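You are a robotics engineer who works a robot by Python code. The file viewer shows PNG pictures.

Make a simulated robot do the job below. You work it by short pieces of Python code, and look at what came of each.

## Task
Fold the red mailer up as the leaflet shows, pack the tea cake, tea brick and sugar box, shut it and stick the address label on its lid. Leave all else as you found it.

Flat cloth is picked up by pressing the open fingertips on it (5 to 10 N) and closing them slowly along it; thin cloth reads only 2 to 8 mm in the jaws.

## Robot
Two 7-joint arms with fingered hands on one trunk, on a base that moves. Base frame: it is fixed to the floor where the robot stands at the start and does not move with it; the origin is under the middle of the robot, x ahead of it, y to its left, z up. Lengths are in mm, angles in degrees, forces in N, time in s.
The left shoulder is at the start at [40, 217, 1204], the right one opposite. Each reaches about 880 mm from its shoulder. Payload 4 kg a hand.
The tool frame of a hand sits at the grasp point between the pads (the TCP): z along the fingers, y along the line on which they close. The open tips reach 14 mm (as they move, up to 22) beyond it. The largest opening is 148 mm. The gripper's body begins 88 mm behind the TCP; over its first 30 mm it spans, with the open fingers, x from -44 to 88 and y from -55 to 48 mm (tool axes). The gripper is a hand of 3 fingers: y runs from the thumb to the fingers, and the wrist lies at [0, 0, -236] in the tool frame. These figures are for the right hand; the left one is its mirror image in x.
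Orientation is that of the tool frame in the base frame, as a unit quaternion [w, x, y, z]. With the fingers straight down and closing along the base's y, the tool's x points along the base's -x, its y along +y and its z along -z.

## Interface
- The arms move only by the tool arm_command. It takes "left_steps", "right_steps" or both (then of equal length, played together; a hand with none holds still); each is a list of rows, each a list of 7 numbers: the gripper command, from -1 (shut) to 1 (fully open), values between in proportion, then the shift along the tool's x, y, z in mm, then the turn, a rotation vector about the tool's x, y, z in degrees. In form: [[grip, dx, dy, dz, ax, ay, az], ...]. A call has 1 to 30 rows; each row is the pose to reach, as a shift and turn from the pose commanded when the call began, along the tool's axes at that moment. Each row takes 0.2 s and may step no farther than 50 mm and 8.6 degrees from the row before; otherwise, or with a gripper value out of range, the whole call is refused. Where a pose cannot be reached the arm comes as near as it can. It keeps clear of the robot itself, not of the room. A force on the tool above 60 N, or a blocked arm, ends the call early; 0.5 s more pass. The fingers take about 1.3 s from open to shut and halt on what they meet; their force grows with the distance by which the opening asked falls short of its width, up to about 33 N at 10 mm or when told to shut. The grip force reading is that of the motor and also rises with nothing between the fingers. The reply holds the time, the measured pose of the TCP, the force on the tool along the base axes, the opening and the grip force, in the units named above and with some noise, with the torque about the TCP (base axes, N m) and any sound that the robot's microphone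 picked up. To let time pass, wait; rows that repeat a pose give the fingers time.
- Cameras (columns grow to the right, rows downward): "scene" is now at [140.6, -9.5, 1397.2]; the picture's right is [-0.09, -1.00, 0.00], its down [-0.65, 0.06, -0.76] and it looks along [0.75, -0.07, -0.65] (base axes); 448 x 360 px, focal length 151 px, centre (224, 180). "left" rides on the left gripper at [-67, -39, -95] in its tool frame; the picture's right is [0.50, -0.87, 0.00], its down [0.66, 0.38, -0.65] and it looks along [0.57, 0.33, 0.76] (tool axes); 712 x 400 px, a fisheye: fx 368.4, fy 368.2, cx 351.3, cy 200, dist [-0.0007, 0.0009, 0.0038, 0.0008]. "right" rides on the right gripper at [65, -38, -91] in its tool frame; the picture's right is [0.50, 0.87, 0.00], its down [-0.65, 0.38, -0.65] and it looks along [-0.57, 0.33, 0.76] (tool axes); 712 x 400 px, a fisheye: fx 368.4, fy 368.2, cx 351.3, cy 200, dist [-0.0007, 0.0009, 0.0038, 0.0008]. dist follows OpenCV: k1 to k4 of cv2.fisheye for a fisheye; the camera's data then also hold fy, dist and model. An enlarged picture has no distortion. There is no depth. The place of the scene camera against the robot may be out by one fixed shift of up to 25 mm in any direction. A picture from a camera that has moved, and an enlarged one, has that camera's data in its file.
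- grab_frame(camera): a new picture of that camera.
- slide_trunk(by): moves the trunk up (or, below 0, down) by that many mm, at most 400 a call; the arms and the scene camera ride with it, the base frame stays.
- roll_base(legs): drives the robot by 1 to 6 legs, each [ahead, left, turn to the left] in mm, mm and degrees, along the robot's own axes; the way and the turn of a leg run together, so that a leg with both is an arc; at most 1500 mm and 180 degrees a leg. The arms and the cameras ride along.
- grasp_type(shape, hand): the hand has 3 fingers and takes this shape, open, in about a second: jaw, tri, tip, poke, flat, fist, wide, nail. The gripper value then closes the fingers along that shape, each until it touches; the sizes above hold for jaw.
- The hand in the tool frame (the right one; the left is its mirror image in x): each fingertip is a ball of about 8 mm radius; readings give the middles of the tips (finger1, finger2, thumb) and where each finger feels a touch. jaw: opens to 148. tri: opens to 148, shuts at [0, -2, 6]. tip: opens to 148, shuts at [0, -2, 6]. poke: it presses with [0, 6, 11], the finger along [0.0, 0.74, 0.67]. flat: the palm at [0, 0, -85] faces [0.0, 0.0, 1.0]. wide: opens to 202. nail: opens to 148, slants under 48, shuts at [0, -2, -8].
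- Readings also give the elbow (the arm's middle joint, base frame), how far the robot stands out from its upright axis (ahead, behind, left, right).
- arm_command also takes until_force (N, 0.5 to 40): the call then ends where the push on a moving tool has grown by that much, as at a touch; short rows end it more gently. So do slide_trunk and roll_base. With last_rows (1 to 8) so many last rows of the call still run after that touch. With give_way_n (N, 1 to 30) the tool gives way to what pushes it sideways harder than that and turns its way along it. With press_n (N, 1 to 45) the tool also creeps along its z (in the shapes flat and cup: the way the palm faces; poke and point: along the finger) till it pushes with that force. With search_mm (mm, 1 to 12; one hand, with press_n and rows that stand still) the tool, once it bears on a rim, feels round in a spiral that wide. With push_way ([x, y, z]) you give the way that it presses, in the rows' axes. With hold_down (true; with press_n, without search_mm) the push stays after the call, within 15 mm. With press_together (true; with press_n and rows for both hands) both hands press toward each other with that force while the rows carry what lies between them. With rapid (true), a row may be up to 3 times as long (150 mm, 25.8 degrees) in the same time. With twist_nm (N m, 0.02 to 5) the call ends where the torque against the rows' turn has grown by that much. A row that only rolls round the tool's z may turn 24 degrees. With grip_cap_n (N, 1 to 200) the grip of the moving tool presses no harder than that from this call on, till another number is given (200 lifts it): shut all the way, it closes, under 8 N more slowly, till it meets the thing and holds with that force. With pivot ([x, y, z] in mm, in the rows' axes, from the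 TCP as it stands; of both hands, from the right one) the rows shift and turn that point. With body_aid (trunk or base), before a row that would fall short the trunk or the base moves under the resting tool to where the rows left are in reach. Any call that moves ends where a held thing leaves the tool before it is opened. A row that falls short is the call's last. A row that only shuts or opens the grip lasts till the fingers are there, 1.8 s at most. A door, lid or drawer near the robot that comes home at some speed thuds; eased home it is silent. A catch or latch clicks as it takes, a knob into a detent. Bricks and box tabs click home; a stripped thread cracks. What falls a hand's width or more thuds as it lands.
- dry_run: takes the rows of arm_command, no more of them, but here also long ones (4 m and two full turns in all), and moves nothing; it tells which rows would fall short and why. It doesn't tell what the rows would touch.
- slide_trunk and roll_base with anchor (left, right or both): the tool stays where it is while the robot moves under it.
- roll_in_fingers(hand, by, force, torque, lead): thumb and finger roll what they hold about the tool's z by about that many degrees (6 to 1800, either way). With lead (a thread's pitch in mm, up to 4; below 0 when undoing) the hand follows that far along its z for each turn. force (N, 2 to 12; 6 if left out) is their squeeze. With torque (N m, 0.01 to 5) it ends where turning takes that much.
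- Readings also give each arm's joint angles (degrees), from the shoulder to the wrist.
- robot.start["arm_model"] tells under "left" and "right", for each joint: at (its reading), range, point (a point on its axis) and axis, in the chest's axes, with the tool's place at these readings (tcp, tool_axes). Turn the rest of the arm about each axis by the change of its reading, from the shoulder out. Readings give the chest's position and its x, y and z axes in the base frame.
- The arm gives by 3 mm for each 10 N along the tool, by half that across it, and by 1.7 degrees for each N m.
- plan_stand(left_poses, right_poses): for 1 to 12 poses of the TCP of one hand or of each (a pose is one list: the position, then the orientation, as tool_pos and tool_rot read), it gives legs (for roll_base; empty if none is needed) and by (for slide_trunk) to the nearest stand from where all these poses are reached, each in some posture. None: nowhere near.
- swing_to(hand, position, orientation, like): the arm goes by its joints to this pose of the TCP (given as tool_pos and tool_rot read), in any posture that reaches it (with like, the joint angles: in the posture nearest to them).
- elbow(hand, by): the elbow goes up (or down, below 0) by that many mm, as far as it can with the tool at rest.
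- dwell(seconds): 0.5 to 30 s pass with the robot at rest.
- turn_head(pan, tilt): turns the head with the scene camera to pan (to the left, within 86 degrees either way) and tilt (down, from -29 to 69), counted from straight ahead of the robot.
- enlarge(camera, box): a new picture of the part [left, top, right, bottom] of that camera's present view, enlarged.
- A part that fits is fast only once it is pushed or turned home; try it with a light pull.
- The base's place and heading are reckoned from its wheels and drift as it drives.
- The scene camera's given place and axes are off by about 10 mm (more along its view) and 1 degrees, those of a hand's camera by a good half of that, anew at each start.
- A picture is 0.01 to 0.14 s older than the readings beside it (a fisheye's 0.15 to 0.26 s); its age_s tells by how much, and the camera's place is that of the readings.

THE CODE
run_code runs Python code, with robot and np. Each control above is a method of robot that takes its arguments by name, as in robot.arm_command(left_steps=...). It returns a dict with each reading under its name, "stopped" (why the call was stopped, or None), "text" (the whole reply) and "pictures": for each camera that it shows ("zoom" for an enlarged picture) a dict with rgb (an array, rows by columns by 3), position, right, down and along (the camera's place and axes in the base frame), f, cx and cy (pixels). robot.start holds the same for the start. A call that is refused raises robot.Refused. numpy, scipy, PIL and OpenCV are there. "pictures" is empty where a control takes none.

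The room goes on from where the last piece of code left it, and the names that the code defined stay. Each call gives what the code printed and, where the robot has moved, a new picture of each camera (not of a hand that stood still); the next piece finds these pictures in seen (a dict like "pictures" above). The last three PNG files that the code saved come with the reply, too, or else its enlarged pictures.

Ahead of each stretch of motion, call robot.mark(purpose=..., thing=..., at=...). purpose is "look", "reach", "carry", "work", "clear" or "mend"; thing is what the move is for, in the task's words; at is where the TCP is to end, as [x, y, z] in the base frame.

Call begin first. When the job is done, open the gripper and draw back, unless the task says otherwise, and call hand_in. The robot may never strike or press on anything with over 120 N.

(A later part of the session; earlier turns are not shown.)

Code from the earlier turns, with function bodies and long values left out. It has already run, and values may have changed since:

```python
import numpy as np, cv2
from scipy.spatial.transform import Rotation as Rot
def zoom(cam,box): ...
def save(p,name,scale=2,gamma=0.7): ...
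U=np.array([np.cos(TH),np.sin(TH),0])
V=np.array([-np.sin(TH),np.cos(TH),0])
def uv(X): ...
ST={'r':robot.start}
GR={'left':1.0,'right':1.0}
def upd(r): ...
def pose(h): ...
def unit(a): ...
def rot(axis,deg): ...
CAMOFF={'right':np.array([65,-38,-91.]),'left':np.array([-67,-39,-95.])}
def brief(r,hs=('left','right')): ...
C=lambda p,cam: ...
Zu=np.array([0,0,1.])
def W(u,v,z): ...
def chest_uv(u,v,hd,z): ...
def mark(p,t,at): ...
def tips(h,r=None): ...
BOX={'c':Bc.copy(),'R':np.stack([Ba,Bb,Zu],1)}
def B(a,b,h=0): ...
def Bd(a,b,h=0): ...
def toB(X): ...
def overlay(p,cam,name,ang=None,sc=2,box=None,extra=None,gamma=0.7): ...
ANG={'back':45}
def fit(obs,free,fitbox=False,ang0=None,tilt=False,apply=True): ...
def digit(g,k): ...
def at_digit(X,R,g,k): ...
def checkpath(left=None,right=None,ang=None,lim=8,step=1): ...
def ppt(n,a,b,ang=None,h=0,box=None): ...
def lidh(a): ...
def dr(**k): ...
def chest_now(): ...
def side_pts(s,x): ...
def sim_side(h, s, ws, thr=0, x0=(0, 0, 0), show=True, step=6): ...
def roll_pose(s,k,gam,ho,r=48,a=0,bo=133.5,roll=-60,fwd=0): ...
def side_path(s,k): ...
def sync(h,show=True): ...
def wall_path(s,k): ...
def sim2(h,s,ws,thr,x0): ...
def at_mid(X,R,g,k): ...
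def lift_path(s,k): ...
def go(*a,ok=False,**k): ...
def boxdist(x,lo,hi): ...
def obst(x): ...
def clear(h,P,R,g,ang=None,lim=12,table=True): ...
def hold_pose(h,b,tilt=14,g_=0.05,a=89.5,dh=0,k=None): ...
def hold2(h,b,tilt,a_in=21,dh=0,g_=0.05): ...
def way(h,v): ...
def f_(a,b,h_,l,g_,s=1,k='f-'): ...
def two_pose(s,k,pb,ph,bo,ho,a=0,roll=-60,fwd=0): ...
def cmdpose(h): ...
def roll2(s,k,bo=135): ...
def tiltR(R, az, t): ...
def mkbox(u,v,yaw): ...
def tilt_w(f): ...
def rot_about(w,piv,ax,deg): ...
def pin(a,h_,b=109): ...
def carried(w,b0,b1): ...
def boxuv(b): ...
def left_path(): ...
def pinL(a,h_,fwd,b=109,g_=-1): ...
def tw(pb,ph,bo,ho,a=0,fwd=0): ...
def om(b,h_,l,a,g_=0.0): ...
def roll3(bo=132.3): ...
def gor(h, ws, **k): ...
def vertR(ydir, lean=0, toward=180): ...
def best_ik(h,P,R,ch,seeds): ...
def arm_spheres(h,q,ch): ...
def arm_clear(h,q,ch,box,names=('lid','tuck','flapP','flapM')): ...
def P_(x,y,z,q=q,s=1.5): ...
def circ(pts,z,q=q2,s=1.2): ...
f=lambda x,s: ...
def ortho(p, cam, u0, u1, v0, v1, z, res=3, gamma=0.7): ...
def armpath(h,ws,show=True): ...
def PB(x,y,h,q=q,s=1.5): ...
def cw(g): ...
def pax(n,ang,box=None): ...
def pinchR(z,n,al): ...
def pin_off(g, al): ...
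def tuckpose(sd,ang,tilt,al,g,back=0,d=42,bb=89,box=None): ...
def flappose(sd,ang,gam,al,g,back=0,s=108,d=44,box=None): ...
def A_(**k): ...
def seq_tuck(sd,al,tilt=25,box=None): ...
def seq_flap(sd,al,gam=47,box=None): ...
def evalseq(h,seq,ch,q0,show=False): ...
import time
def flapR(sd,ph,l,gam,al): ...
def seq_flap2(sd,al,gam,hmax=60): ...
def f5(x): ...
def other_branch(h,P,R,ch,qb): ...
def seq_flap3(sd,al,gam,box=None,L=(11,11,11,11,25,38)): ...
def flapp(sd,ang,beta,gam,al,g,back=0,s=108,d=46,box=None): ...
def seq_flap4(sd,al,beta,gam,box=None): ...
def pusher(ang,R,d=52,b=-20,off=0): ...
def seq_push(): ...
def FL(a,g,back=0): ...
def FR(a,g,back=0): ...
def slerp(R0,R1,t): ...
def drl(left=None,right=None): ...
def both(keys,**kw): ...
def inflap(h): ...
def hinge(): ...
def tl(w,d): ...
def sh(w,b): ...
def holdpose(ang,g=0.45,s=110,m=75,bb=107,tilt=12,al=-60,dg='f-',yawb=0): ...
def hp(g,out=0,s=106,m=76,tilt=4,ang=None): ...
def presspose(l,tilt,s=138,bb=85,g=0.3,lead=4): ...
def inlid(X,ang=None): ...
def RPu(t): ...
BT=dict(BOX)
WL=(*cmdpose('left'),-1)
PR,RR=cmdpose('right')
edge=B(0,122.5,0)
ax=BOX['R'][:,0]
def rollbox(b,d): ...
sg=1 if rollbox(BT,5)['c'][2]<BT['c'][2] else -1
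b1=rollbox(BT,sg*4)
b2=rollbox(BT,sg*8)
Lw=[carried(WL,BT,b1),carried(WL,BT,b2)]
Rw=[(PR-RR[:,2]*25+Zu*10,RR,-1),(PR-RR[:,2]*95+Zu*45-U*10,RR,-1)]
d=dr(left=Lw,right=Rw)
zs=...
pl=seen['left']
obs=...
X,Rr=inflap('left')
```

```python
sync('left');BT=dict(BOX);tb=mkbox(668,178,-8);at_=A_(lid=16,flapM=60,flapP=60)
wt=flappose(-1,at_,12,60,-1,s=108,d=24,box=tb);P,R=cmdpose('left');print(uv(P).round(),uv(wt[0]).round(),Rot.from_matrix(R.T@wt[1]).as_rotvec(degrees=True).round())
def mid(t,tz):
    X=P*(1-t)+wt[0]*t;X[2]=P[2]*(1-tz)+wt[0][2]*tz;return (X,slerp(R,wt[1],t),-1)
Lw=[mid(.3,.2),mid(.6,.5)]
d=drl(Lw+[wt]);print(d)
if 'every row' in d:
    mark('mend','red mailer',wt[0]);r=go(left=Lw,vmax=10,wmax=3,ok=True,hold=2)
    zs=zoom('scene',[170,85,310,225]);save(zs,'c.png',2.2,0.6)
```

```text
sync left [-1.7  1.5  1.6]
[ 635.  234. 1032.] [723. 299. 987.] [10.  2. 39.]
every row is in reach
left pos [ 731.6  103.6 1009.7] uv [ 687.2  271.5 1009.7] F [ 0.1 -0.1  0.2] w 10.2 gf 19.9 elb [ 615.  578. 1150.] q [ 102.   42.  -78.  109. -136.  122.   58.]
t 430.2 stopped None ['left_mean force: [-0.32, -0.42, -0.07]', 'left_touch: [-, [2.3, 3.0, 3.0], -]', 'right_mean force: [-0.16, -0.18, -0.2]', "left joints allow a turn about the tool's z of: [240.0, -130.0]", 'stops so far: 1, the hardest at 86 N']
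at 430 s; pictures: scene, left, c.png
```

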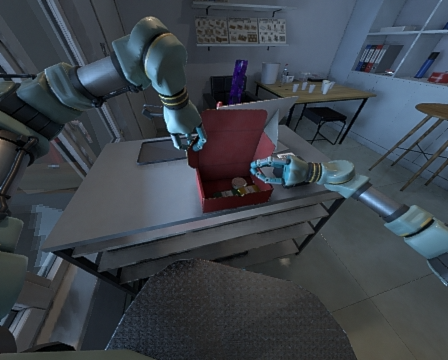

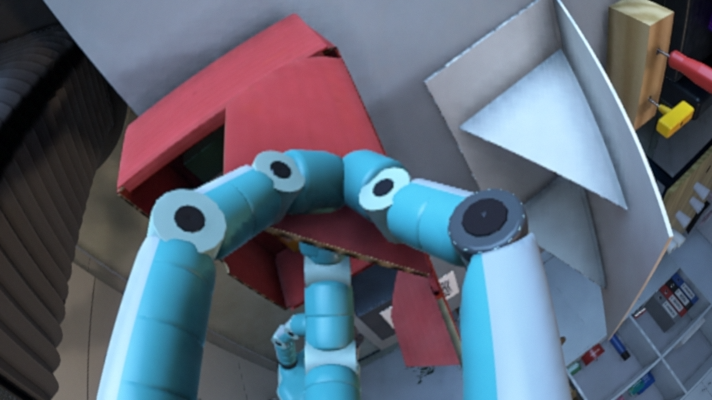

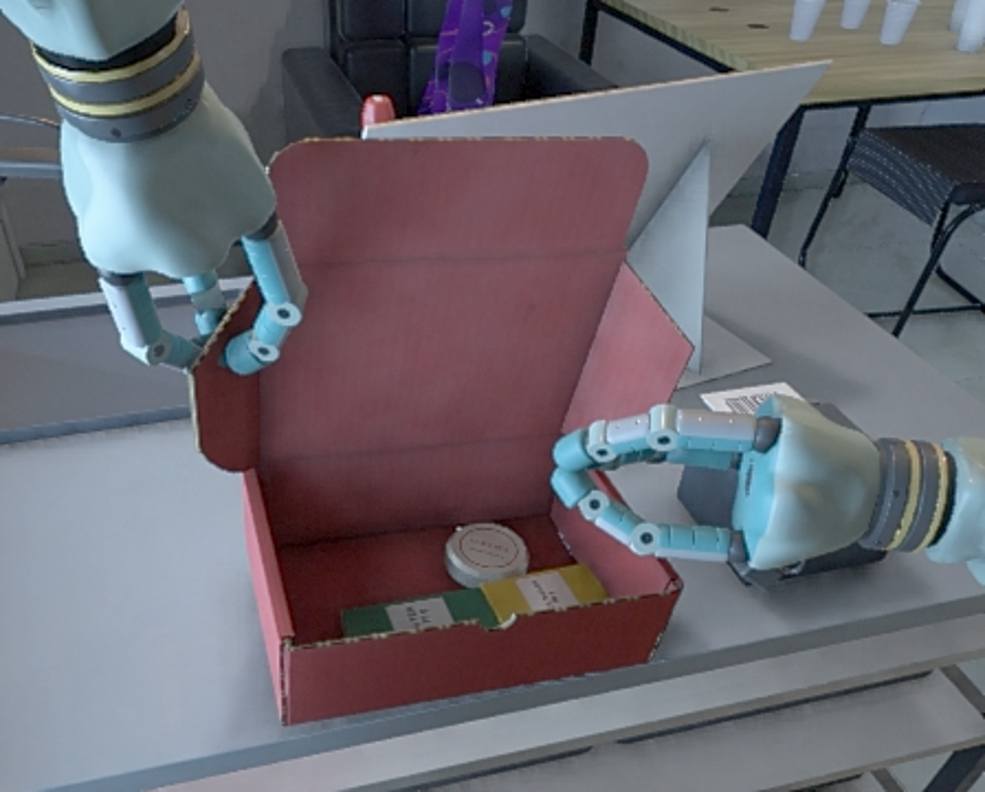

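```python
pl=seen['left']
obs=[(zs,'scene',2.2,[('base',78,-122.5,284,724),('base',78,122.5,651,660),('sideM',79,-198.5,283,642),('sideM',-79,-198.5,245,471),('front',152.3,121,680,590),('lid',-310,113,627,253),('flapP',-277,178,693,347),('flapM',-277,-178,191,370),('flapM',-223,-178,197,448),('tuck',-373,103,639,146),('tuck',-373,-103,281,148)]),
(pl,'left',1,[('base',78,-122.5,128,125),('base',-78,-122.5,296,13),('sideM',79,-198.5,117,190),('sideM',-79,-198.5,333,46),('flapM',-223,-178,227,100),('flapM',-302,-113,436,278),('flapM',-157,-113,341,58),('front',152.3,121,283,307)])]
fit(obs,['lid','flapP','flapM'],True,tilt=True)
print('centre',uv(BOX['c']).round(),'axes',[uv(BOX['R'][:,i]).round(3) for i in range(3)],boxuv(BOX))
for a_,b_ in ((78,-122.5),(-78,-122.5),(78,122.5),(-78,122.5)):print(a_,b_,uv(B(a_,b_)).round())
X,Rr=inflap('left');print(X,'z in flap',Rr[:,2].round(2),'inner dir in flap',(Rr@np.array([.866,.5,0])).round(2))
print(clear('right',*pose('right'),-1,None,15))
overlay(zs,'scene','c.png',sc=2.2,gamma=0.6)
```

```text
{'lid': 12.5, 'flapP': 65.7, 'flapM': 49.0} box [ 33.7  11.  -10.9 -15.5   6.7   0.2] res [ 1.6  1.2 -1.2  1.5  1.5 -0.   0.1 -1.7  2.6 -0.5  3.  -4.2  0.6  1.5 -0.7  1.2 -0.6 -0.6 10.   0.3 -1.5 -0.5 -1.2 -1.2 -2.9 -2.7  0.6 -2.1 -2.7
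 -1.8  0.4  1.5  3.  -1.3 -0.  -2.   6.   1.1]
centre [646. 159. 815.] axes [array([-1., -0.,  0.]), array([ 0. , -1. , -0.1]), array([ 0. , -0.1,  1. ])] [645.6 159.    1.2]
78 -122.5 [565. 279. 826.]
-78 -122.5 [721. 283. 824.]
78 122.5 [570.  35. 805.]
-78 122.5 [726.  39. 803.]
[-267.3 -139.     3.2] z in flap [1.  0.3 0.1] inner dir in flap [-0.1  0.3  0.9]
[]
at 430 s; pictures: c.png
```

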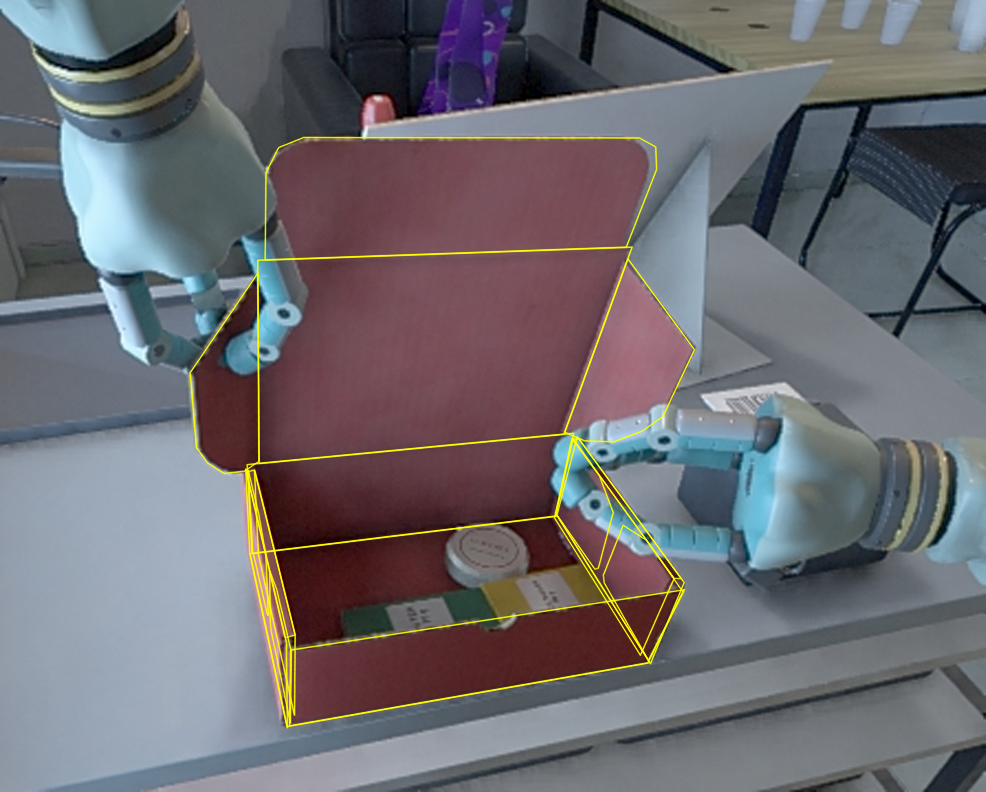

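```python
wt2=(wt[0]+Zu*4+U*2,wt[1],-1);P,R=cmdpose('left')
Lw=[(P*.4+wt2[0]*.6+Zu*3,slerp(R,wt2[1],.6),-1),wt2]
r=go(left=Lw,vmax=10,wmax=3,ok=True,hold=3)
zs=zoom('scene',[170,85,310,225]);save(zs,'c.png',2.2,0.6)
```

```text
left pos [774.9 122.2 990.3] uv [725.  299.7 990.3] F [-0.1 -0.6 -0.5] w 10.2 gf 19.5 elb [ 609.  612. 1138.] q [ 101.   47.  -81.  109. -137.  114.   42.]
t 432.2 stopped None ['left_mean force: [-0.15, -0.38, -0.23]', 'left_touch: [-, [2.2, 3.9, 2.4], -]', 'right_mean force: [-0.26, -0.37, -0.04]', "left joints allow a turn about the tool's z of: [230.0, -150.0]", 'stops so far: 1, the hardest at 86 N']
at 432 s; pictures: scene, left, c.png
```

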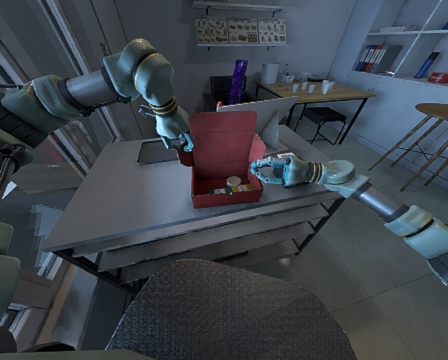

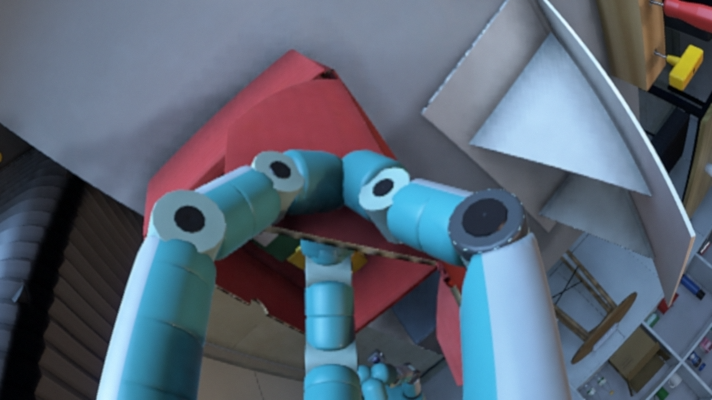

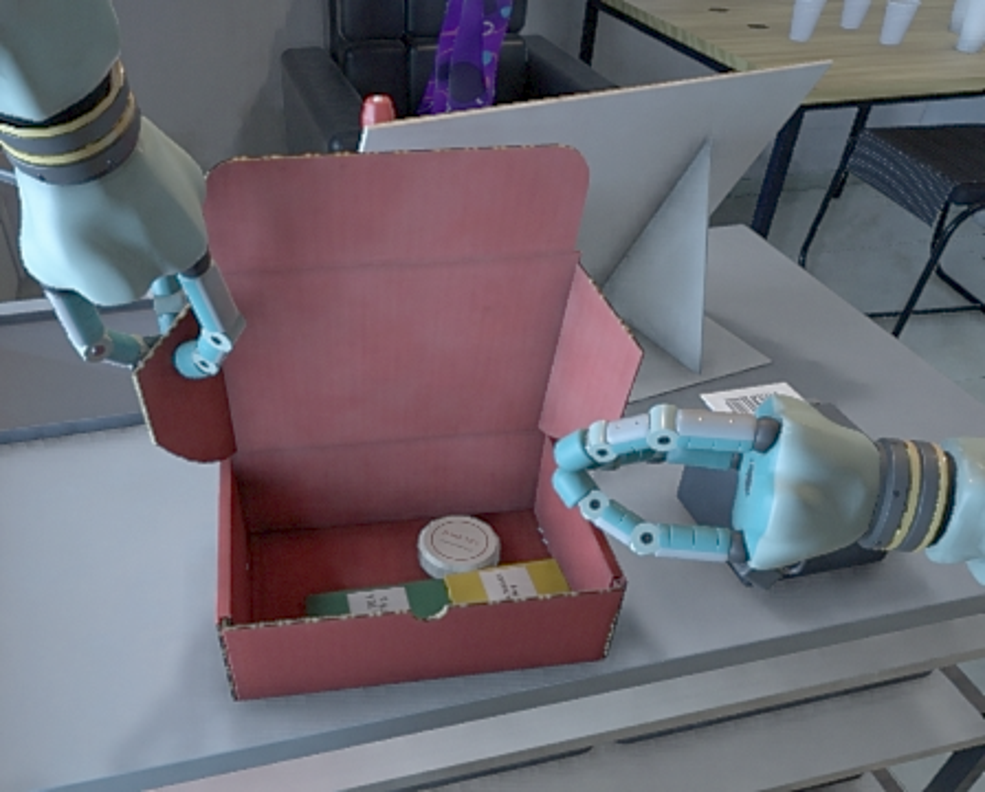

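```python
pl=seen['left']
obs=[(zs,'scene',2.2,[('base',78,-122.5,233,699),('base',78,122.5,606,658),('sideM',79,-198.5,218,621),('sideM',-79,-198.5,221,463),('front',152.3,121,624,586),('lid',-310,113,580,253),('flapP',-277,178,643,350),('flapM',-277,-178,134,370),('flapM',-223,-178,154,441),('tuck',-373,103,579,152),('tuck',-373,-103,214,167)]),
(pl,'left',1,[('base',78,-122.5,148,181),('base',-78,-122.5,293,49),('sideM',-79,-198.5,330,68),('flapM',-223,-178,229,124),('flapM',-302,-113,442,265),('flapM',-157,-113,339,79)])]
fit(obs,['lid','flapP','flapM'],True,tilt=True)
print('centre',uv(BOX['c']).round(),'axes',[uv(BOX['R'][:,i]).round(3) for i in range(3)],boxuv(BOX))
X,Rr=inflap('left');print(X,'z in flap',Rr[:,2].round(2),'inner dir in flap',(Rr@np.array([.866,.5,0])).round(2))
q=C(zs,'scene')
print('sugar back right',PB(556,558,14,q,2.2),'back left',PB(443,575,14,q,2.2),'brick back left',PB(307,596,14,q,2.2),'cake',PB(459,540,18,q,2.2))
overlay(zs,'scene','c.png',sc=2.2,gamma=0.6)
```

```text
{'lid': 14.7, 'flapP': 65.1, 'flapM': 47.3} box [26.8 12.1 -7.2 -7.8  4.3 -0.7] res [ 2.2  0.5 -0.   0.4  1.5 -0.9  1.4 -3.6  1.7 -0.1  3.2 -3.   0.6  1.8  0.1  2.5 -0.8 -0.3  8.2 -0.5 -4.4 -0.3 -1.6 -1.5 -3.8 -1.8 -3.1 -1.1 -1.
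 -0.1  3.7 -1.8 -0.1 -2. ]
centre [669. 177. 807.] axes [array([-1. ,  0.1,  0. ]), array([-0.1, -1. , -0. ]), array([ 0., -0.,  1.])] [668.7 177.   -6. ]
[-266.1 -139.7    1.8] z in flap [ 1.   0.2 -0.1] inner dir in flap [0.  0.2 1. ]
sugar back right [ -9.6 110.8  12.5] back left [-4.3 25.9 11.6] brick back left [  2.3 -71.6  10.6] cake [-34.3  43.3  16.5]
at 432 s; pictures: c.png
```

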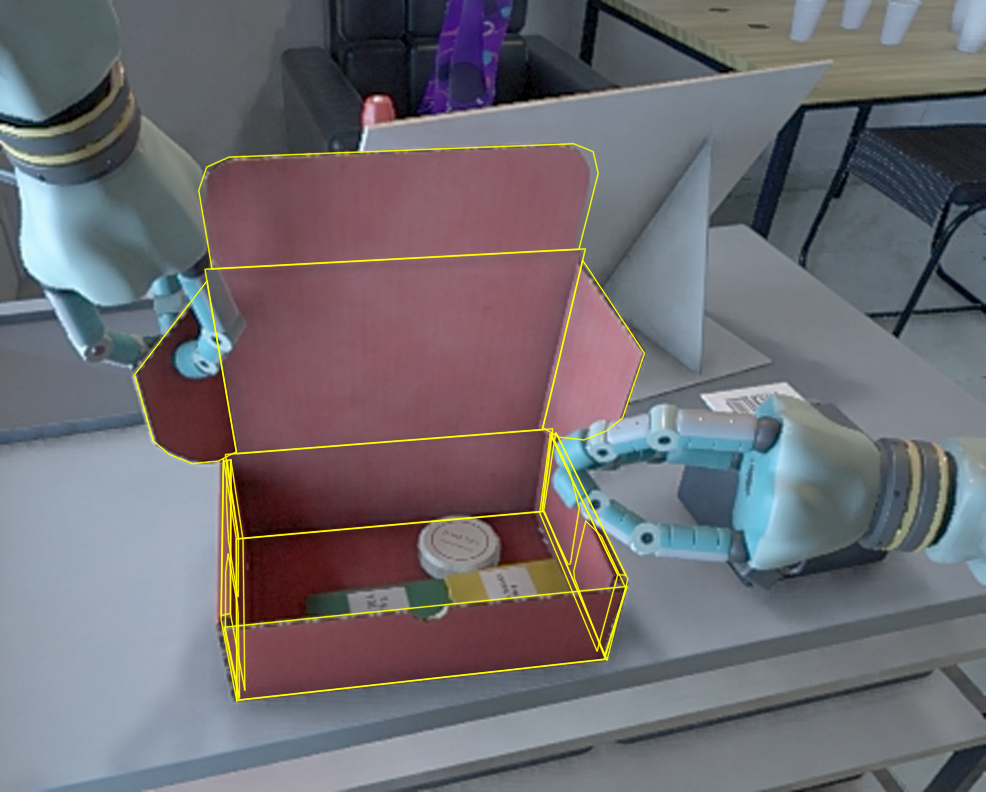

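```python
bu=boxuv(BOX);BOX.update(mkbox(*bu));yaw=bu[2];ANG.update(lid=15,flapP=63,flapM=50,tuck=2,front=86.5,back=86.6)
def tuckp(ang,tilt,al,g,back=0,d=44,bb=90,tw=0,oop=0):
    A=pax('tuck',ang);dd,b_,n=-A[:,0],A[:,1],A[:,2];z=-unit(b_+dd*np.tan(np.radians(tilt))-n*np.tan(np.radians(oop)))
    X=ppt('tuck',-310-d,bb,ang,-0.8);n2=unit(n-z*(n@z));return (X-z*(6+back)-n2*pin_off(g,al),pinchR(z,n,al+tw),g)
for al in (-60,0,120):
  for tilt,oop in ((25,0),(40,0),(25,18),(40,18)):
    print(al,tilt,oop)
    for ph in (90,105,120,135):
        a=A_(tuck=ph);print('     ',ph,[c for c in clear('right',*tuckp(a,tilt,al,-1,oop=oop),a,6) if not c.startswith('tuck')])
```

```text
-60 25 0
      90 ['flapP+:f20=-0']
      105 ['flapP+:f20=-8']
      120 ['flapP+:f21=-8', 'DISP:wrist=11']
      135 ['flapP+:f11=-1', 'flapP-:f21=-11', 'DISP:wrist=-30', 'LABEL:wrist=-9']
-60 40 0
      90 []
      105 ['flapP+:f20=5']
      120 ['flapP+:f20=-8', 'DISP:wrist=19']
      135 ['flapP+:f11=-4', 'flapP-:f20=-10', 'TABLE:wrist=-14', 'DISP:neck=-24', 'LABEL:wrist=8']
-60 25 18
      90 ['flapP+:f21=4']
      105 ['flapP+:f21=-5']
      120 ['flapP+:f21=-11']
      135 ['flapP-:f21=-10']
-60 40 18
      90 []
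      105 []
      120 ['flapP+:f20=-3']
      135 ['flapP+:f11=5', 'flapP-:f20=-11', 'DISP:neck=24']
0 25 0
      90 ['flapP+:f11=-6']
      105 ['flapP-:f11=-9']
      120 ['flapP+:f11=-11', 'DISP:wrist=7']
      135 ['flapP+:f11=-8', 'flapP+:f20=-6', 'DISP:wrist=-34', 'LABEL:wrist=-13']
0 40 0
      90 ['flapP-:f11=-3']
      105 ['flapP+:f11=-9']
      120 ['flapP-:f11=-9', 'DISP:wrist=16']
      135 ['flapP-:f11=-10', 'TABLE:wrist=-16', 'DISP:neck=-28', 'LABEL:wrist=5']
0 25 18
      90 ['flapP+:f11=4']
      105 ['flapP+:f11=-5']
      120 ['flapP+:f11=-11']
      135 ['flapP-:f11=-8', 'flapP+:f20=5']
0 40 18
      90 []
      105 ['flapP+:f11=-5']
      120 ['flapP-:f11=-10']
      135 ['flapP-:f11=-11', 'DISP:neck=20']
120 25 0
      90 ['flapP+:th1=-6']
      105 ['flapP-:th1=-9']
      120 ['flapP+:th1=-11', 'DISP:wrist=7']
      135 ['flapP+:f10=-6', 'flapP+:th1=-8', 'DISP:wrist=-34', 'LABEL:wrist=-13']
120 40 0
      90 ['flapP-:th1=-3']
      105 ['flapP+:th1=-9']
      120 ['flapP-:th1=-9', 'DISP:wrist=16']
      135 ['flapP-:th1=-10', 'TABLE:wrist=-16', 'DISP:neck=-28', 'LABEL:wrist=5']
120 25 18
      90 ['flapP+:th1=4']
      105 ['flapP+:th1=-5']
      120 ['flapP+:th1=-11']
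      135 ['flapP+:f10=5', 'flapP-:th1=-8']
120 40 18
      90 []
      105 ['flapP+:th1=-5']
      120 ['flapP-:th1=-10']
      135 ['flapP-:th1=-11', 'DISP:neck=20']
at 432 s; pictures: none, as the robot has not moved
```

```python
DG={('right',-60):'f-',('right',60):'f+',('right',180):'th',('left',60):'f+',('left',-60):'f-',('left',180):'th'}
def corner(h,al,ang,tilt=25,rho=40,s=95,d=45,gap=0):
    sd=1 if h=='right' else -1;nm='flapP' if sd>0 else 'flapM';L=pax('lid',ang);s_,b_,m_=-L[:,0],L[:,1]*sd,L[:,2]
    z=-unit(b_-m_*np.tan(np.radians(tilt)));R=pinchR(z,m_,al);g=(rho-8)/37-1
    X=ppt(nm,-155-s,sd*(113+d),ang,-9.2-gap);return at_digit(X,R,g,DG[h,al])
def press2(h,al,l,tilt=45,rho=60,s=125,bb=85,gap=0):
    sd=1 if h=='right' else -1;a=A_(lid=l);L=pax('lid',a);s_,b_,m_=-L[:,0],L[:,1]*sd,L[:,2];z=-unit(b_-m_*np.tan(np.radians(tilt)));R=pinchR(z,m_,al);g=(rho-8)/37-1
    k=max([k for k in ('f-','f+','th') if k!=DG[h,al]],key=lambda k:(R@digit(g,k))@s_);return at_digit(ppt('lid',-155-s,sd*bb,a,-9.5-gap),R,g,k)
for al in (-60,60,180):
    print(al,[(ph,[c for c in clear('right',*tuckp(A_(tuck=ph),40,al,-1,oop=18*ph/115),A_(tuck=ph),6) if not c.startswith('tuck-:f') and not c.startswith('tuck+:f') and 'thtip' not in c]) for ph in (0,60,90,115)])
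    for h in ('left','right'):
        print('   corner',h,[(l,[c for c in clear(h,*corner(h,al,A_(lid=l,tuck=62,flapP=p,flapM=p)),A_(lid=l,tuck=62,flapP=p,flapM=p),8) if 'tip' not in c]) for l,p in ((15,55),(15,102),(55,98))],'press',[[c for c in clear(h,*press2(h,al,l),A_(lid=l,tuck=95,flapP=88,flapM=88),8) if 'tip' not in c] for l in (56,95)])
```

```text
-60 [(0, []), (60, []), (90, []), (115, ['flapP+:f20=1'])]
   corner left [(15, []), (15, []), (55, [])] press [[], []]
   corner right [(15, ['STAND:cam=-8']), (15, ['STAND:cam=-4']), (55, [])] press [[], ['DISP:f20=22']]
60 [(0, []), (60, []), (90, []), (115, ['flapP+:f10=1'])]
   corner left [(15, []), (15, []), (55, [])] press [[], []]
   corner right [(15, ['DISP:cam=9', 'LABEL:cam=9', 'STAND:wrist=10']), (15, ['DISP:cam=8', 'STAND:wrist=14']), (55, ['DISP:cam=-0'])] press [['DISP:cam=16'], ['DISP:cam=18']]
180 [(0, []), (60, []), (90, []), (115, ['flapP+:th0=1'])]
   corner left [(15, []), (15, []), (55, [])] press [[], []]
   corner right [(15, ['STAND:wrist=10']), (15, ['STAND:wrist=14']), (55, [])] press [[], ['DISP:th0=22']]
at 432 s; pictures: none, as the robot has not moved
```

```python
def seqR(alt,alc=180):
    s=[tuckp(A_(tuck=p),40,alt,-1,oop=18*p/115)[:2] for p in (0,40,80,115)]
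    return s,[corner('right',alc,A_(lid=l,flapP=p,flapM=p),t)[:2] for l,p,t in ((17,55,15),(17,102,15),(55,98,25))]+[press2('right',alc,l)[:2] for l in (58,95)]
def seqL(alc):
    return [corner('left',alc,A_(lid=l,flapP=p,flapM=p),t)[:2] for l,p,t in ((17,45,15),(17,102,15),(55,98,25))]
def seqG():return [(B(95,0,135),vertR(240+yaw,22,180+yaw)),(B(84,0,96),vertR(240+yaw,22,180+yaw))]
qL=np.array(ST['r']['left_joint angles']);qR=np.array(ST['r']['right_joint angles'])
t0=time.time()
for st in [(170,200,-8,1085),(170,200,-8,1180),(200,170,-6,1180)]:
    ch=chest_uv(*st);print(st)
    for alt in (-60,60,180):
        s1,s2=seqR(alt);r1=evalseq('right',s1,ch,qR);r2=evalseq('right',s2,ch,r1[5][-1]);print('  R',alt,f5(r1),r1[5][0][4:].round(),r1[5][-1][4:].round(),'|',f5(r2),r2[5][0][4:].round(),r2[5][-1][4:].round())
    for alc in (60,-60,180):
        l1=evalseq('left',seqL(alc),ch,qL);print('  L',alc,f5(l1),l1[5][0].round(),l1[5][-1][4:].round())
    g1=evalseq('left',seqG(),ch,qL);print('  G',f5(g1),g1[5][0].round())
print(time.time()-t0)
```

```text
(170, 200, -8, 1085)
  R -60 (0.0, 8.0, -261.0, 852.0, 74.0) [-78.  74. -37.] [-156.   22.  -67.] | (5.9, 2.0, -178.0, 1033.0, 108.0) [-152. -108.   12.] [-162.  -38.  -96.]
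  R 60 (0.0, 6.0, -263.0, 855.0, 68.0) [-69.  68.  81.] [-158.   22.   55.] | (5.9, 2.0, -178.0, 1017.0, 109.0) [-160. -109.   17.] [-162.  -38.  -96.]
  R 180 (0.0, 5.0, -203.0, 1102.0, 58.0) [ -6.  51. 163.] [-47. -58. 129.] | (0.1, 37.0, -200.0, 1053.0, 107.0) [-29. 107. 118.] [-66.  51. 110.]
  L 60 (0.1, 33.0, 589.0, 936.0, 131.0) [  67.   33.  -44.   41.  -88.  131. -116.] [ -90.  111. -125.]
  L -60 (0.0, 33.0, 591.0, 938.0, 131.0) [ 67.  33. -45.  41. -86. 131.   4.] [-89. 110.  -5.]
  L 180 (0.0, 33.0, 597.0, 946.0, 129.0) [ 68.  33. -49.  41. -83. 129. 124.] [-86. 108. 115.]
  G (0.0, 14.0, 454.0, 1107.0, 134.0) [  94.   19.  -78.  130. -149.  134.  120.]
(170, 200, -8, 1180)
  R -60 (0.0, 9.0, -251.0, 919.0, 65.0) [-81.  65. -37.] [-151.    4.  -73.] | (1.6, 2.0, -164.0, 1073.0, 119.0) [-149. -119.    9.] [-162.  -31. -106.]
  R 60 (0.0, 8.0, -251.0, 919.0, 58.0) [-72.  58.  81.] [-152.    4.   48.] | (1.6, 2.0, -164.0, 1067.0, 120.0) [-155. -120.   12.] [-162.  -31. -106.]
  R 180 (0.0, 5.0, -215.0, 1126.0, 62.0) [ -2.  39. 156.] [-58. -62. 134.] | (0.3, 28.0, -175.0, 1083.0, 119.0) [-39. 119. 105.] [-72.  48. 106.]
  L 60 (0.6, 18.0, 578.0, 995.0, 144.0) [  66.   26.  -55.   20.  -94.  144. -144.] [ -93.  110. -137.]
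  L -60 (0.4, 17.0, 576.0, 993.0, 145.0) [ 67.  26. -55.  19. -96. 145. -25.] [-95. 111. -17.]
  L 180 (0.2, 15.0, 572.0, 988.0, 147.0) [ 67.  25. -54.  17. -99. 147.  93.] [-97. 113. 103.]
  G (0.0, 6.0, 451.0, 1155.0, 124.0) [  86.   19.  -91.  132. -158.  124.  129.]
(200, 170, -6, 1180)
  R -60 (0.1, 2.0, -251.0, 886.0, 60.0) [-86.  60. -25.] [-154.   13.  -82.] | (1.7, 2.0, -203.0, 1086.0, 95.0) [-155.  -95.   -4.] [-162.  -19. -112.]
  R 60 (0.1, 2.0, -251.0, 886.0, 56.0) [-82.  56.  95.] [-154.   13.   38.] | (1.7, 2.0, -203.0, 1070.0, 95.0) [-162.  -95.    0.] [-162.  -19. -112.]
  R 180 (0.0, 2.0, -238.0, 1117.0, 69.0) [  6.  30. 156.] [-51. -69. 125.] | (0.1, 35.0, -239.0, 1095.0, 95.0) [-27.  95. 116.] [-70.  34. 118.]
  L 60 (0.2, 29.0, 579.0, 993.0, 135.0) [  60.   32.  -50.   37.  -89.  135. -132.] [ -91.  110. -136.]
  L -60 (0.1, 29.0, 580.0, 994.0, 135.0) [ 60.  32. -50.  37. -89. 135. -12.] [-90. 110. -16.]
  L 180 (0.0, 29.0, 581.0, 996.0, 135.0) [ 61.  32. -51.  36. -88. 135. 108.] [-90. 109. 104.]
  G (0.0, 5.0, 441.0, 1154.0, 127.0) [  86.   20.  -91.  139. -159.  127.  132.]
14.909629583358765
at 432 s; pictures: none, as the robot has not moved
```

```python
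sync('left');sync('right');PL,RL=cmdpose('left');PR,RR=cmdpose('right');ANG['flapM']=48
n_=pax('flapM',ANG)[:,2];s_=-pax('lid',ANG)[:,0];dM=-pax('flapM',ANG)[:,1]
g=-0.5;Po=PL-Zu*3-n_*3.5
Lw=[(Po,RL,g),(Po+s_*25+dM*5,RL,g),(Po+s_*55+dM*18,RL,g)]
Rw=[(PR,RR,-1),(PR-RR[:,2]*35+Zu*15,RR,-0.8),(W(590,5,1005),RR,-0.5)]
GR['left']=g;checkpath(Lw,Rw,lim=9);GR['left']=-1;print(dr(left=Lw,right=Rw))
```

```text
sync left [-0. -0.  0.]
sync right [-0.  0.  0.]
6 steps
   (0, ['l:flapM-:f22=2'])
   (1, ['l:flapM-:f22=2'])
   (2, ['l:flapM-:f2tip=2'])
   (3, ['l:flapM-:f2tip=5'])
every row is in reach
at 432 s; pictures: scene
```

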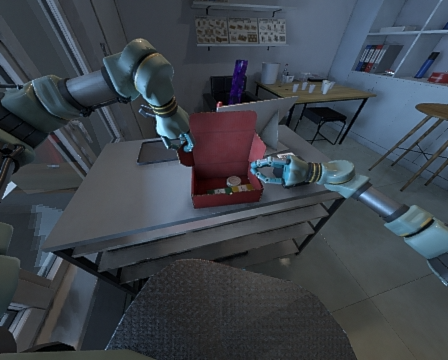

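```python
g=-0.42;Po=PL-Zu*3-n_*5
mark('mend','red mailer',Po+s_*55)
r=go(left=[(PL-Zu*3-n_*1,RL,-0.8),(Po,RL,g),(Po,RL,g)],right=Rw,ok=True,vmax=30,hold=1)
zs=zoom('scene',[170,85,310,225]);overlay(zs,'scene','c.png',sc=2.2,gamma=0.6);pl=robot.grab_frame(camera='left')['pictures']['left'];overlay(pl,'left','a.png',sc=1.5)
```

```text
left pos [777.4 122.9 988.6] uv [727.2 301.  988.6] F [ 0.2 -0.4  0.4] w 43.0 gf 0.2 elb [ 608.  609. 1137.] q [ 101.   48.  -81.  109. -137.  114.   41.]
right pos [ 575.2 -133.2 1005.2] uv [ 590.4    4.8 1005.2] F [-0.2  0.3 -0.6] w 36.8 gf 0.0 elb [ 198. -203.  988.] q [ 68.  43. -63.  82. -45.  66.   9.]
t 434.5 stopped None ["left joints allow a turn about the tool's z of: [230.0, -150.0]", "right joints allow a turn about the tool's z of: [220.0, -190.0]", 'stops so far: 1, the hardest at 86 N']
at 435 s; pictures: scene, right, left, c.png, a.png
```

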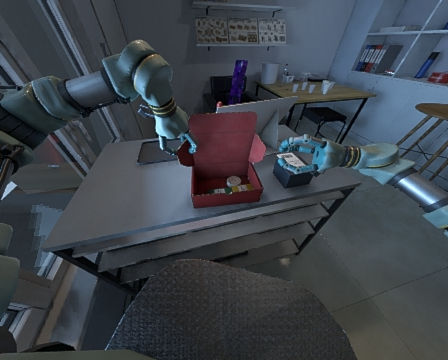

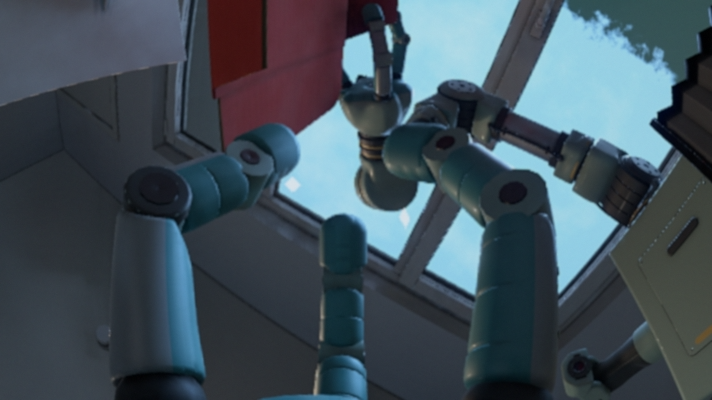

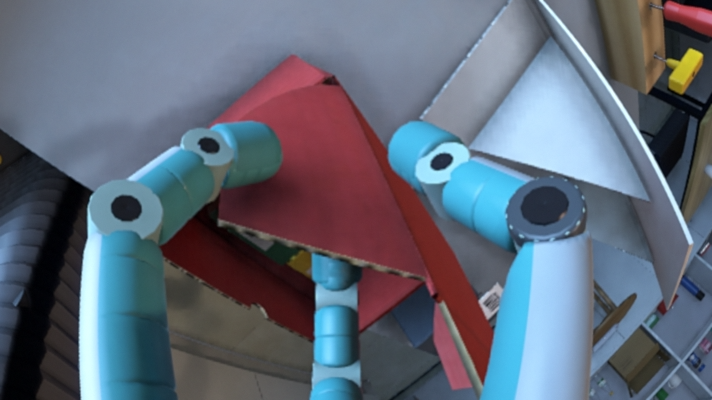

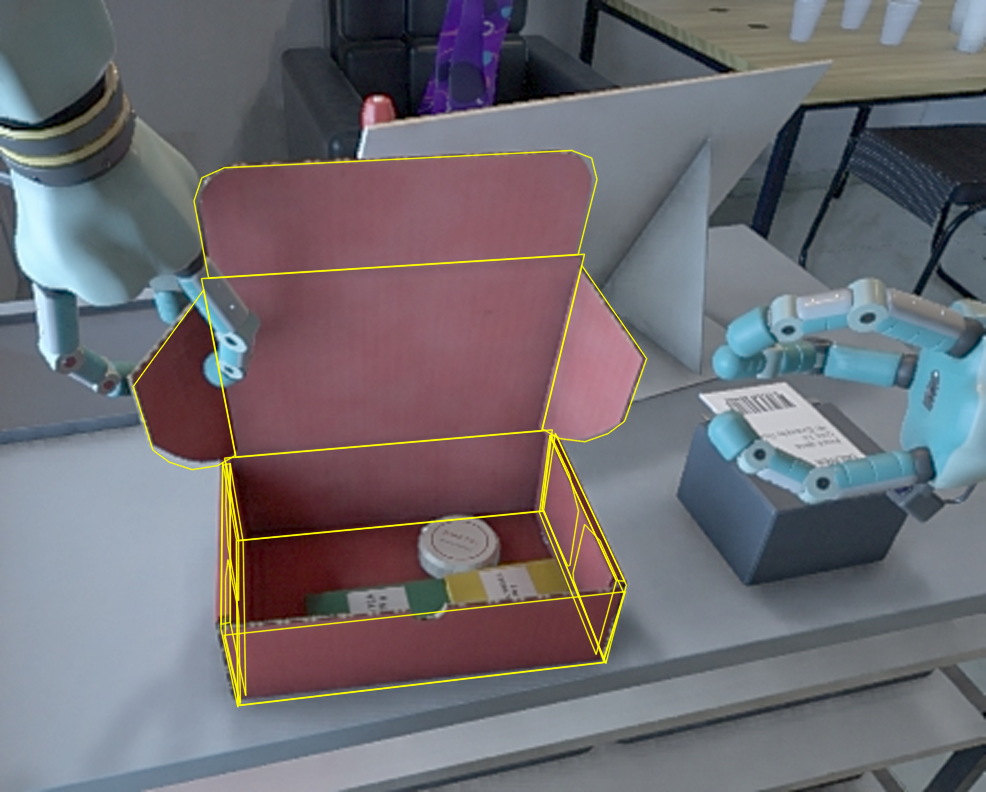

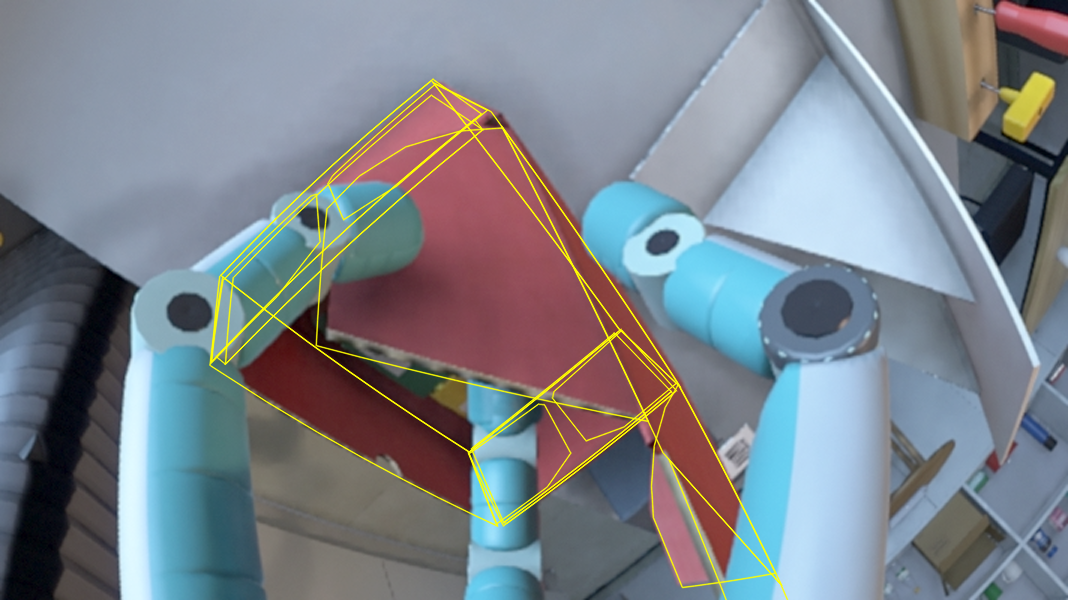

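```python
PL,RL=cmdpose('left');m_=pax('lid',ANG)[:,2]
psi=np.degrees(np.arctan2(RL[:,1]@V,RL[:,1]@U));print(psi)
RD=vertR(psi+10,9,180+yaw)
Lw1=[(PL+s_*25+dM*3,RL,g),(PL+s_*62+dM*12,RL,g)]
Lw2=[(PL+s_*66+m_*70,slerp(RL,RD,.4),g),(B(35,-40,200),slerp(RL,RD,.8),-0.8),(B(25,50,125),RD,-1),(B(18,60,60),RD,-1),(B(15,60,34),RD,-1)]
checkpath(Lw1+Lw2,None,lim=9);armpath('left',Lw1+Lw2);d=dr(left=Lw1+Lw2);print(d)
if 'every row' in d:
    r=go(left=Lw1,vmax=20,hold=1)
    zs=zoom('scene',[170,85,310,225]);overlay(zs,'scene','c.png',sc=2,gamma=0.6)
```

```text
172.753405497897
21 steps
   (0, ['l:flapM-:f22=4'])
   (1, ['l:flapM-:f2tip=4'])
err 0 margin 22 clear (28, 'tuck', 'wrist') last q [  85.   15.  -85.   84. -141.  114.   61.]
every row is in reach
left pos [ 761.   137.7 1047.1] uv [ 707.8  311.5 1047.1] F [ 0.3 -0.9 -0.1] w 43.0 gf 0.1 elb [ 601.  616. 1177.] q [ 109.   48.  -81.  109. -134.  121.   38.]
t 435.9 stopped None ["left joints allow a turn about the tool's z of: [220.0, -150.0]", 'stops so far: 1, the hardest at 86 N']
at 436 s; pictures: scene, left, c.png
```

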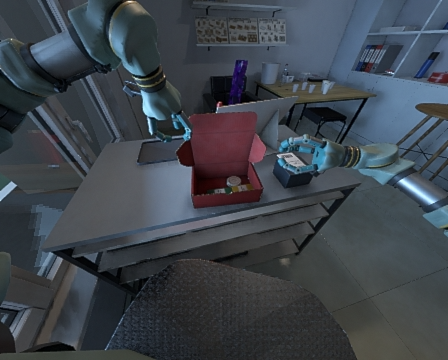

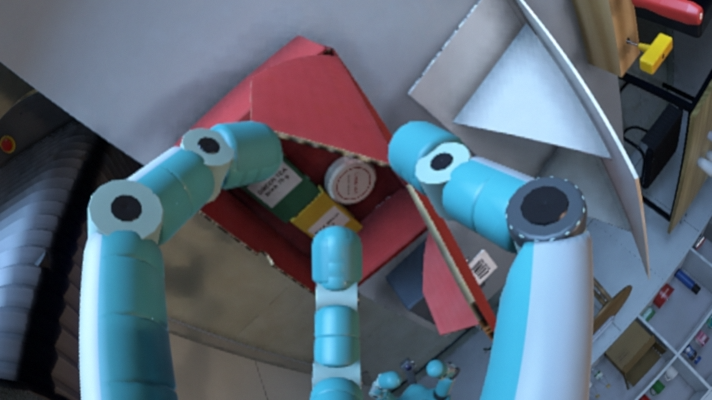

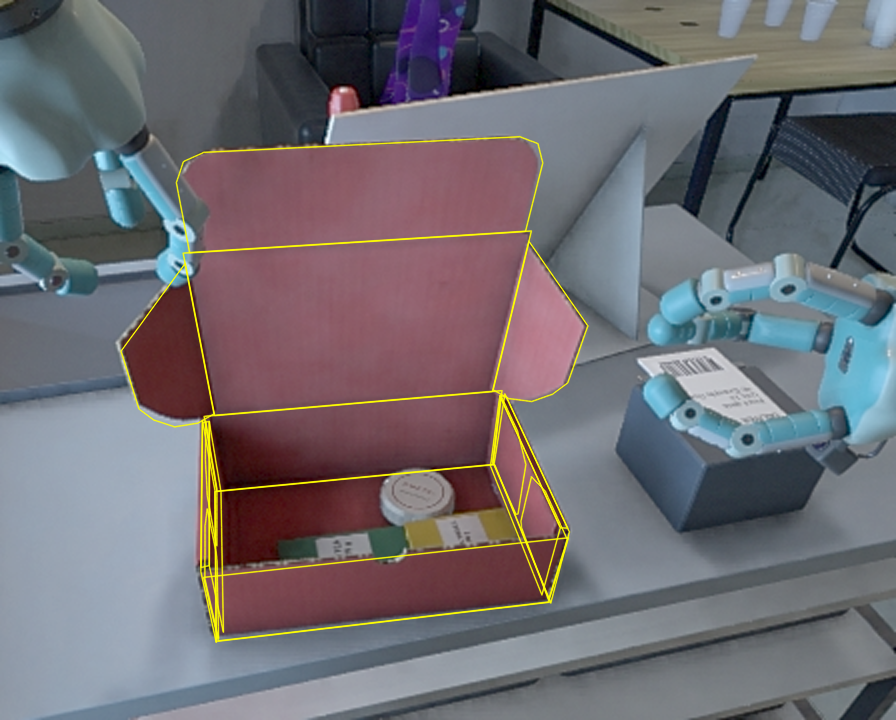

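```python
mark('mend','sugar box',B(15,60,28))
r=go(left=[Lw2[0],(B(35,-40,195),Lw2[1][1],g),(B(28,25,135),RD,g)],vmax=30,hold=1)
pl=robot.grab_frame(camera='left')['pictures']['left'];overlay(pl,'left','a.png',sc=1.6,gamma=0.6)
```

```text
left pos [656.5   0.5 939.3] uv [638.2 153.7 939.3] F [-0.1 -0.1  0.2] w 43.0 gf 0.1 elb [ 614.  432. 1132.] q [  97.   20.  -84.   93. -135.  123.   60.]
t 438.7 stopped None ["left joints allow a turn about the tool's z of: [240.0, -130.0]", 'stops so far: 1, the hardest at 86 N']
at 439 s; pictures: scene, left, a.png
```

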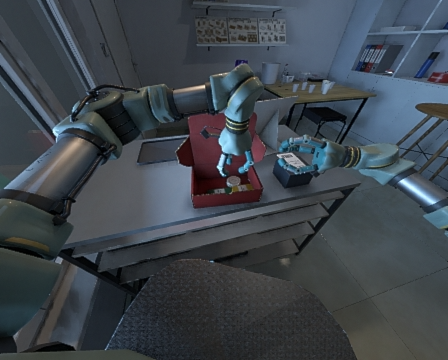

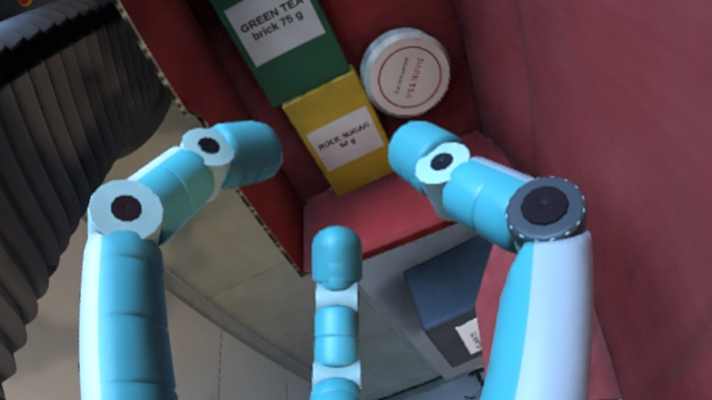

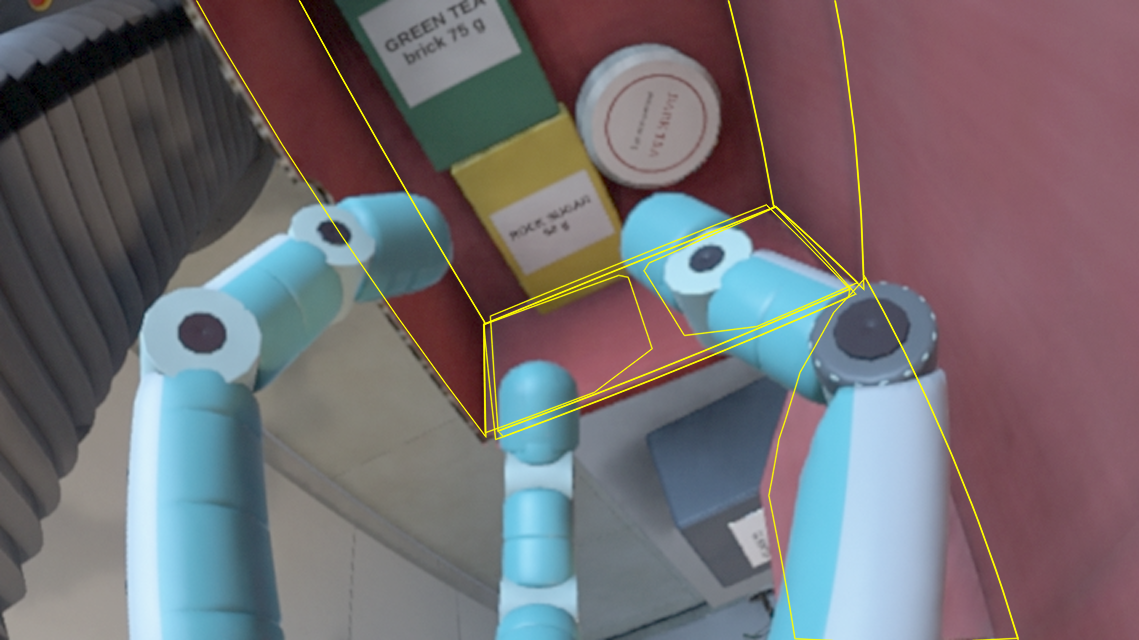

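```python
q=C(pl,'left');print('sugar',[PB(x,y,14,q,1.6) for x,y in ((453,172),(563,108),(542,311))],'wall inner top',PB(500,432,77,q,1.6),PB(700,362,77,q,1.6),'floor corner',PB(487,322,0,q,1.6))
r=go(left=[(B(22,52,95),RD,-0.85),(B(17,62,55),RD,-1),(B(15,63,36),RD,-1)],vmax=22,ok=True)
r=go(left=[(B(14,63,20),RD,-1)],vmax=4,until_force=3);print([toB(t).round(1) for t in tips('left')],r.get('left_touch'))
```

```text
sugar [array([53.2, 37. , 14. ]), array([ 3.7, 30.5, 14. ]), array([ 47.1, 117.6,  14. ])] wall inner top [ 74.4 117.4  77. ] [ -8.1 121.4  77. ] floor corner [ 76.3 121.6   0. ]
left pos [655.8 -38.3 839.3] uv [646.6 115.9 839.3] F [ 0.   0.4 -0.5] w 0.1 gf 20.3 elb [ 612.  402. 1062.] q [  86.   15.  -85.   85. -142.  115.   61.]
t 441.1 stopped None ["left joints allow a turn about the tool's z of: [250.0, -120.0]", 'stops so far: 1, the hardest at 86 N']
left pos [656.9 -38.3 834.9] uv [647.7 116.1 834.9] F [0.  0.1 1.4] w 0.1 gf 20.0 elb [ 611.  398. 1059.] q [  86.   15.  -86.   85. -142.  114.   62.]
t 442.3 stopped stopped in row 4 (left hand): the force on the tool changed by as much as was asked; the commanded pose now lies on the row's line, as far along as the tool got ["left joints allow a turn about the tool's z of: [250.0, -120.0]", 'stops so far: 1, the hardest at 86 N', "stopped in row 4 (left hand): the force on the tool changed by as much as was asked; the commanded pose now lies on the row's line, as far along as the tool got"]
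[array([18. , 58.4, 24.1]), array([16.7, 68.3, 25.1]), array([ 9. , 62. , 25.4])] None
at 442 s; pictures: scene, left
```

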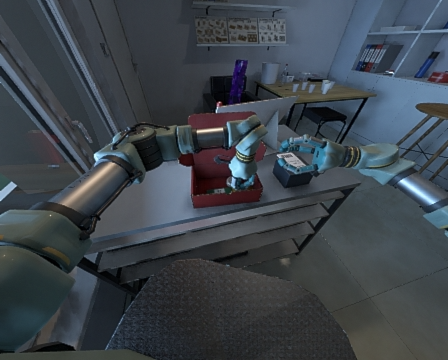

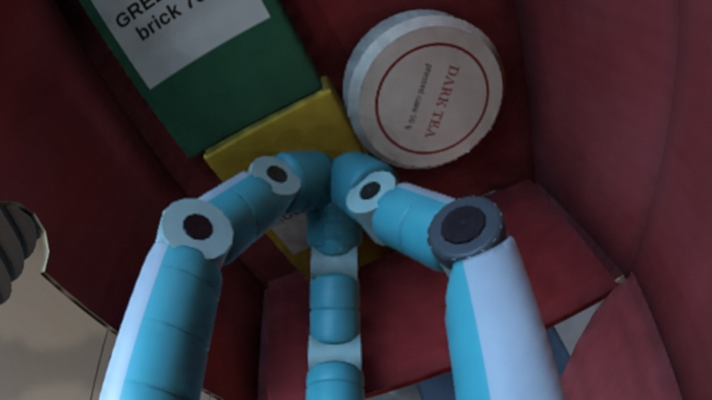

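```python
sync('left');P,R=cmdpose('left')
mv=R.T@Bd(1,-4,0)
rows=[[-1,0,0,0,0,0,0]]*2+[[-1,*map(float,mv*k),0,0,0] for k in (1,2,3,4)]+[[-1,*map(float,mv*4),0,0,0]]
r=upd(robot.arm_command(left_steps=rows,press_n=6,push_way=[float(x) for x in R.T@(-Zu)]));brief(r,('left',));sync('left')
print([toB(t).round(1) for t in tips('left')])
pl=robot.grab_frame(camera='left')['pictures']['left'];overlay(pl,'left','a.png',sc=1.6,gamma=0.6)
```

```text
sync left [ 0. -0. -0.]
left pos [658.9 -25.7 834.8] uv [646.7 128.8 834.8] F [ 0.3 -1.9  6.3] w 0.1 gf 19.9 elb [ 615.  417. 1056.] q [  86.   17.  -85.   89. -142.  115.   63.]
t 444.0 stopped None ["left joints allow a turn about the tool's z of: [250.0, -120.0]", 'stops so far: 1, the hardest at 86 N']
sync left [-0.8  3.4 -4.1]
[array([19.9, 46. , 24.8]), array([18.9, 57.4, 25.3]), array([11.3, 49.5, 25.3])]
at 444 s; pictures: scene, left, a.png
```

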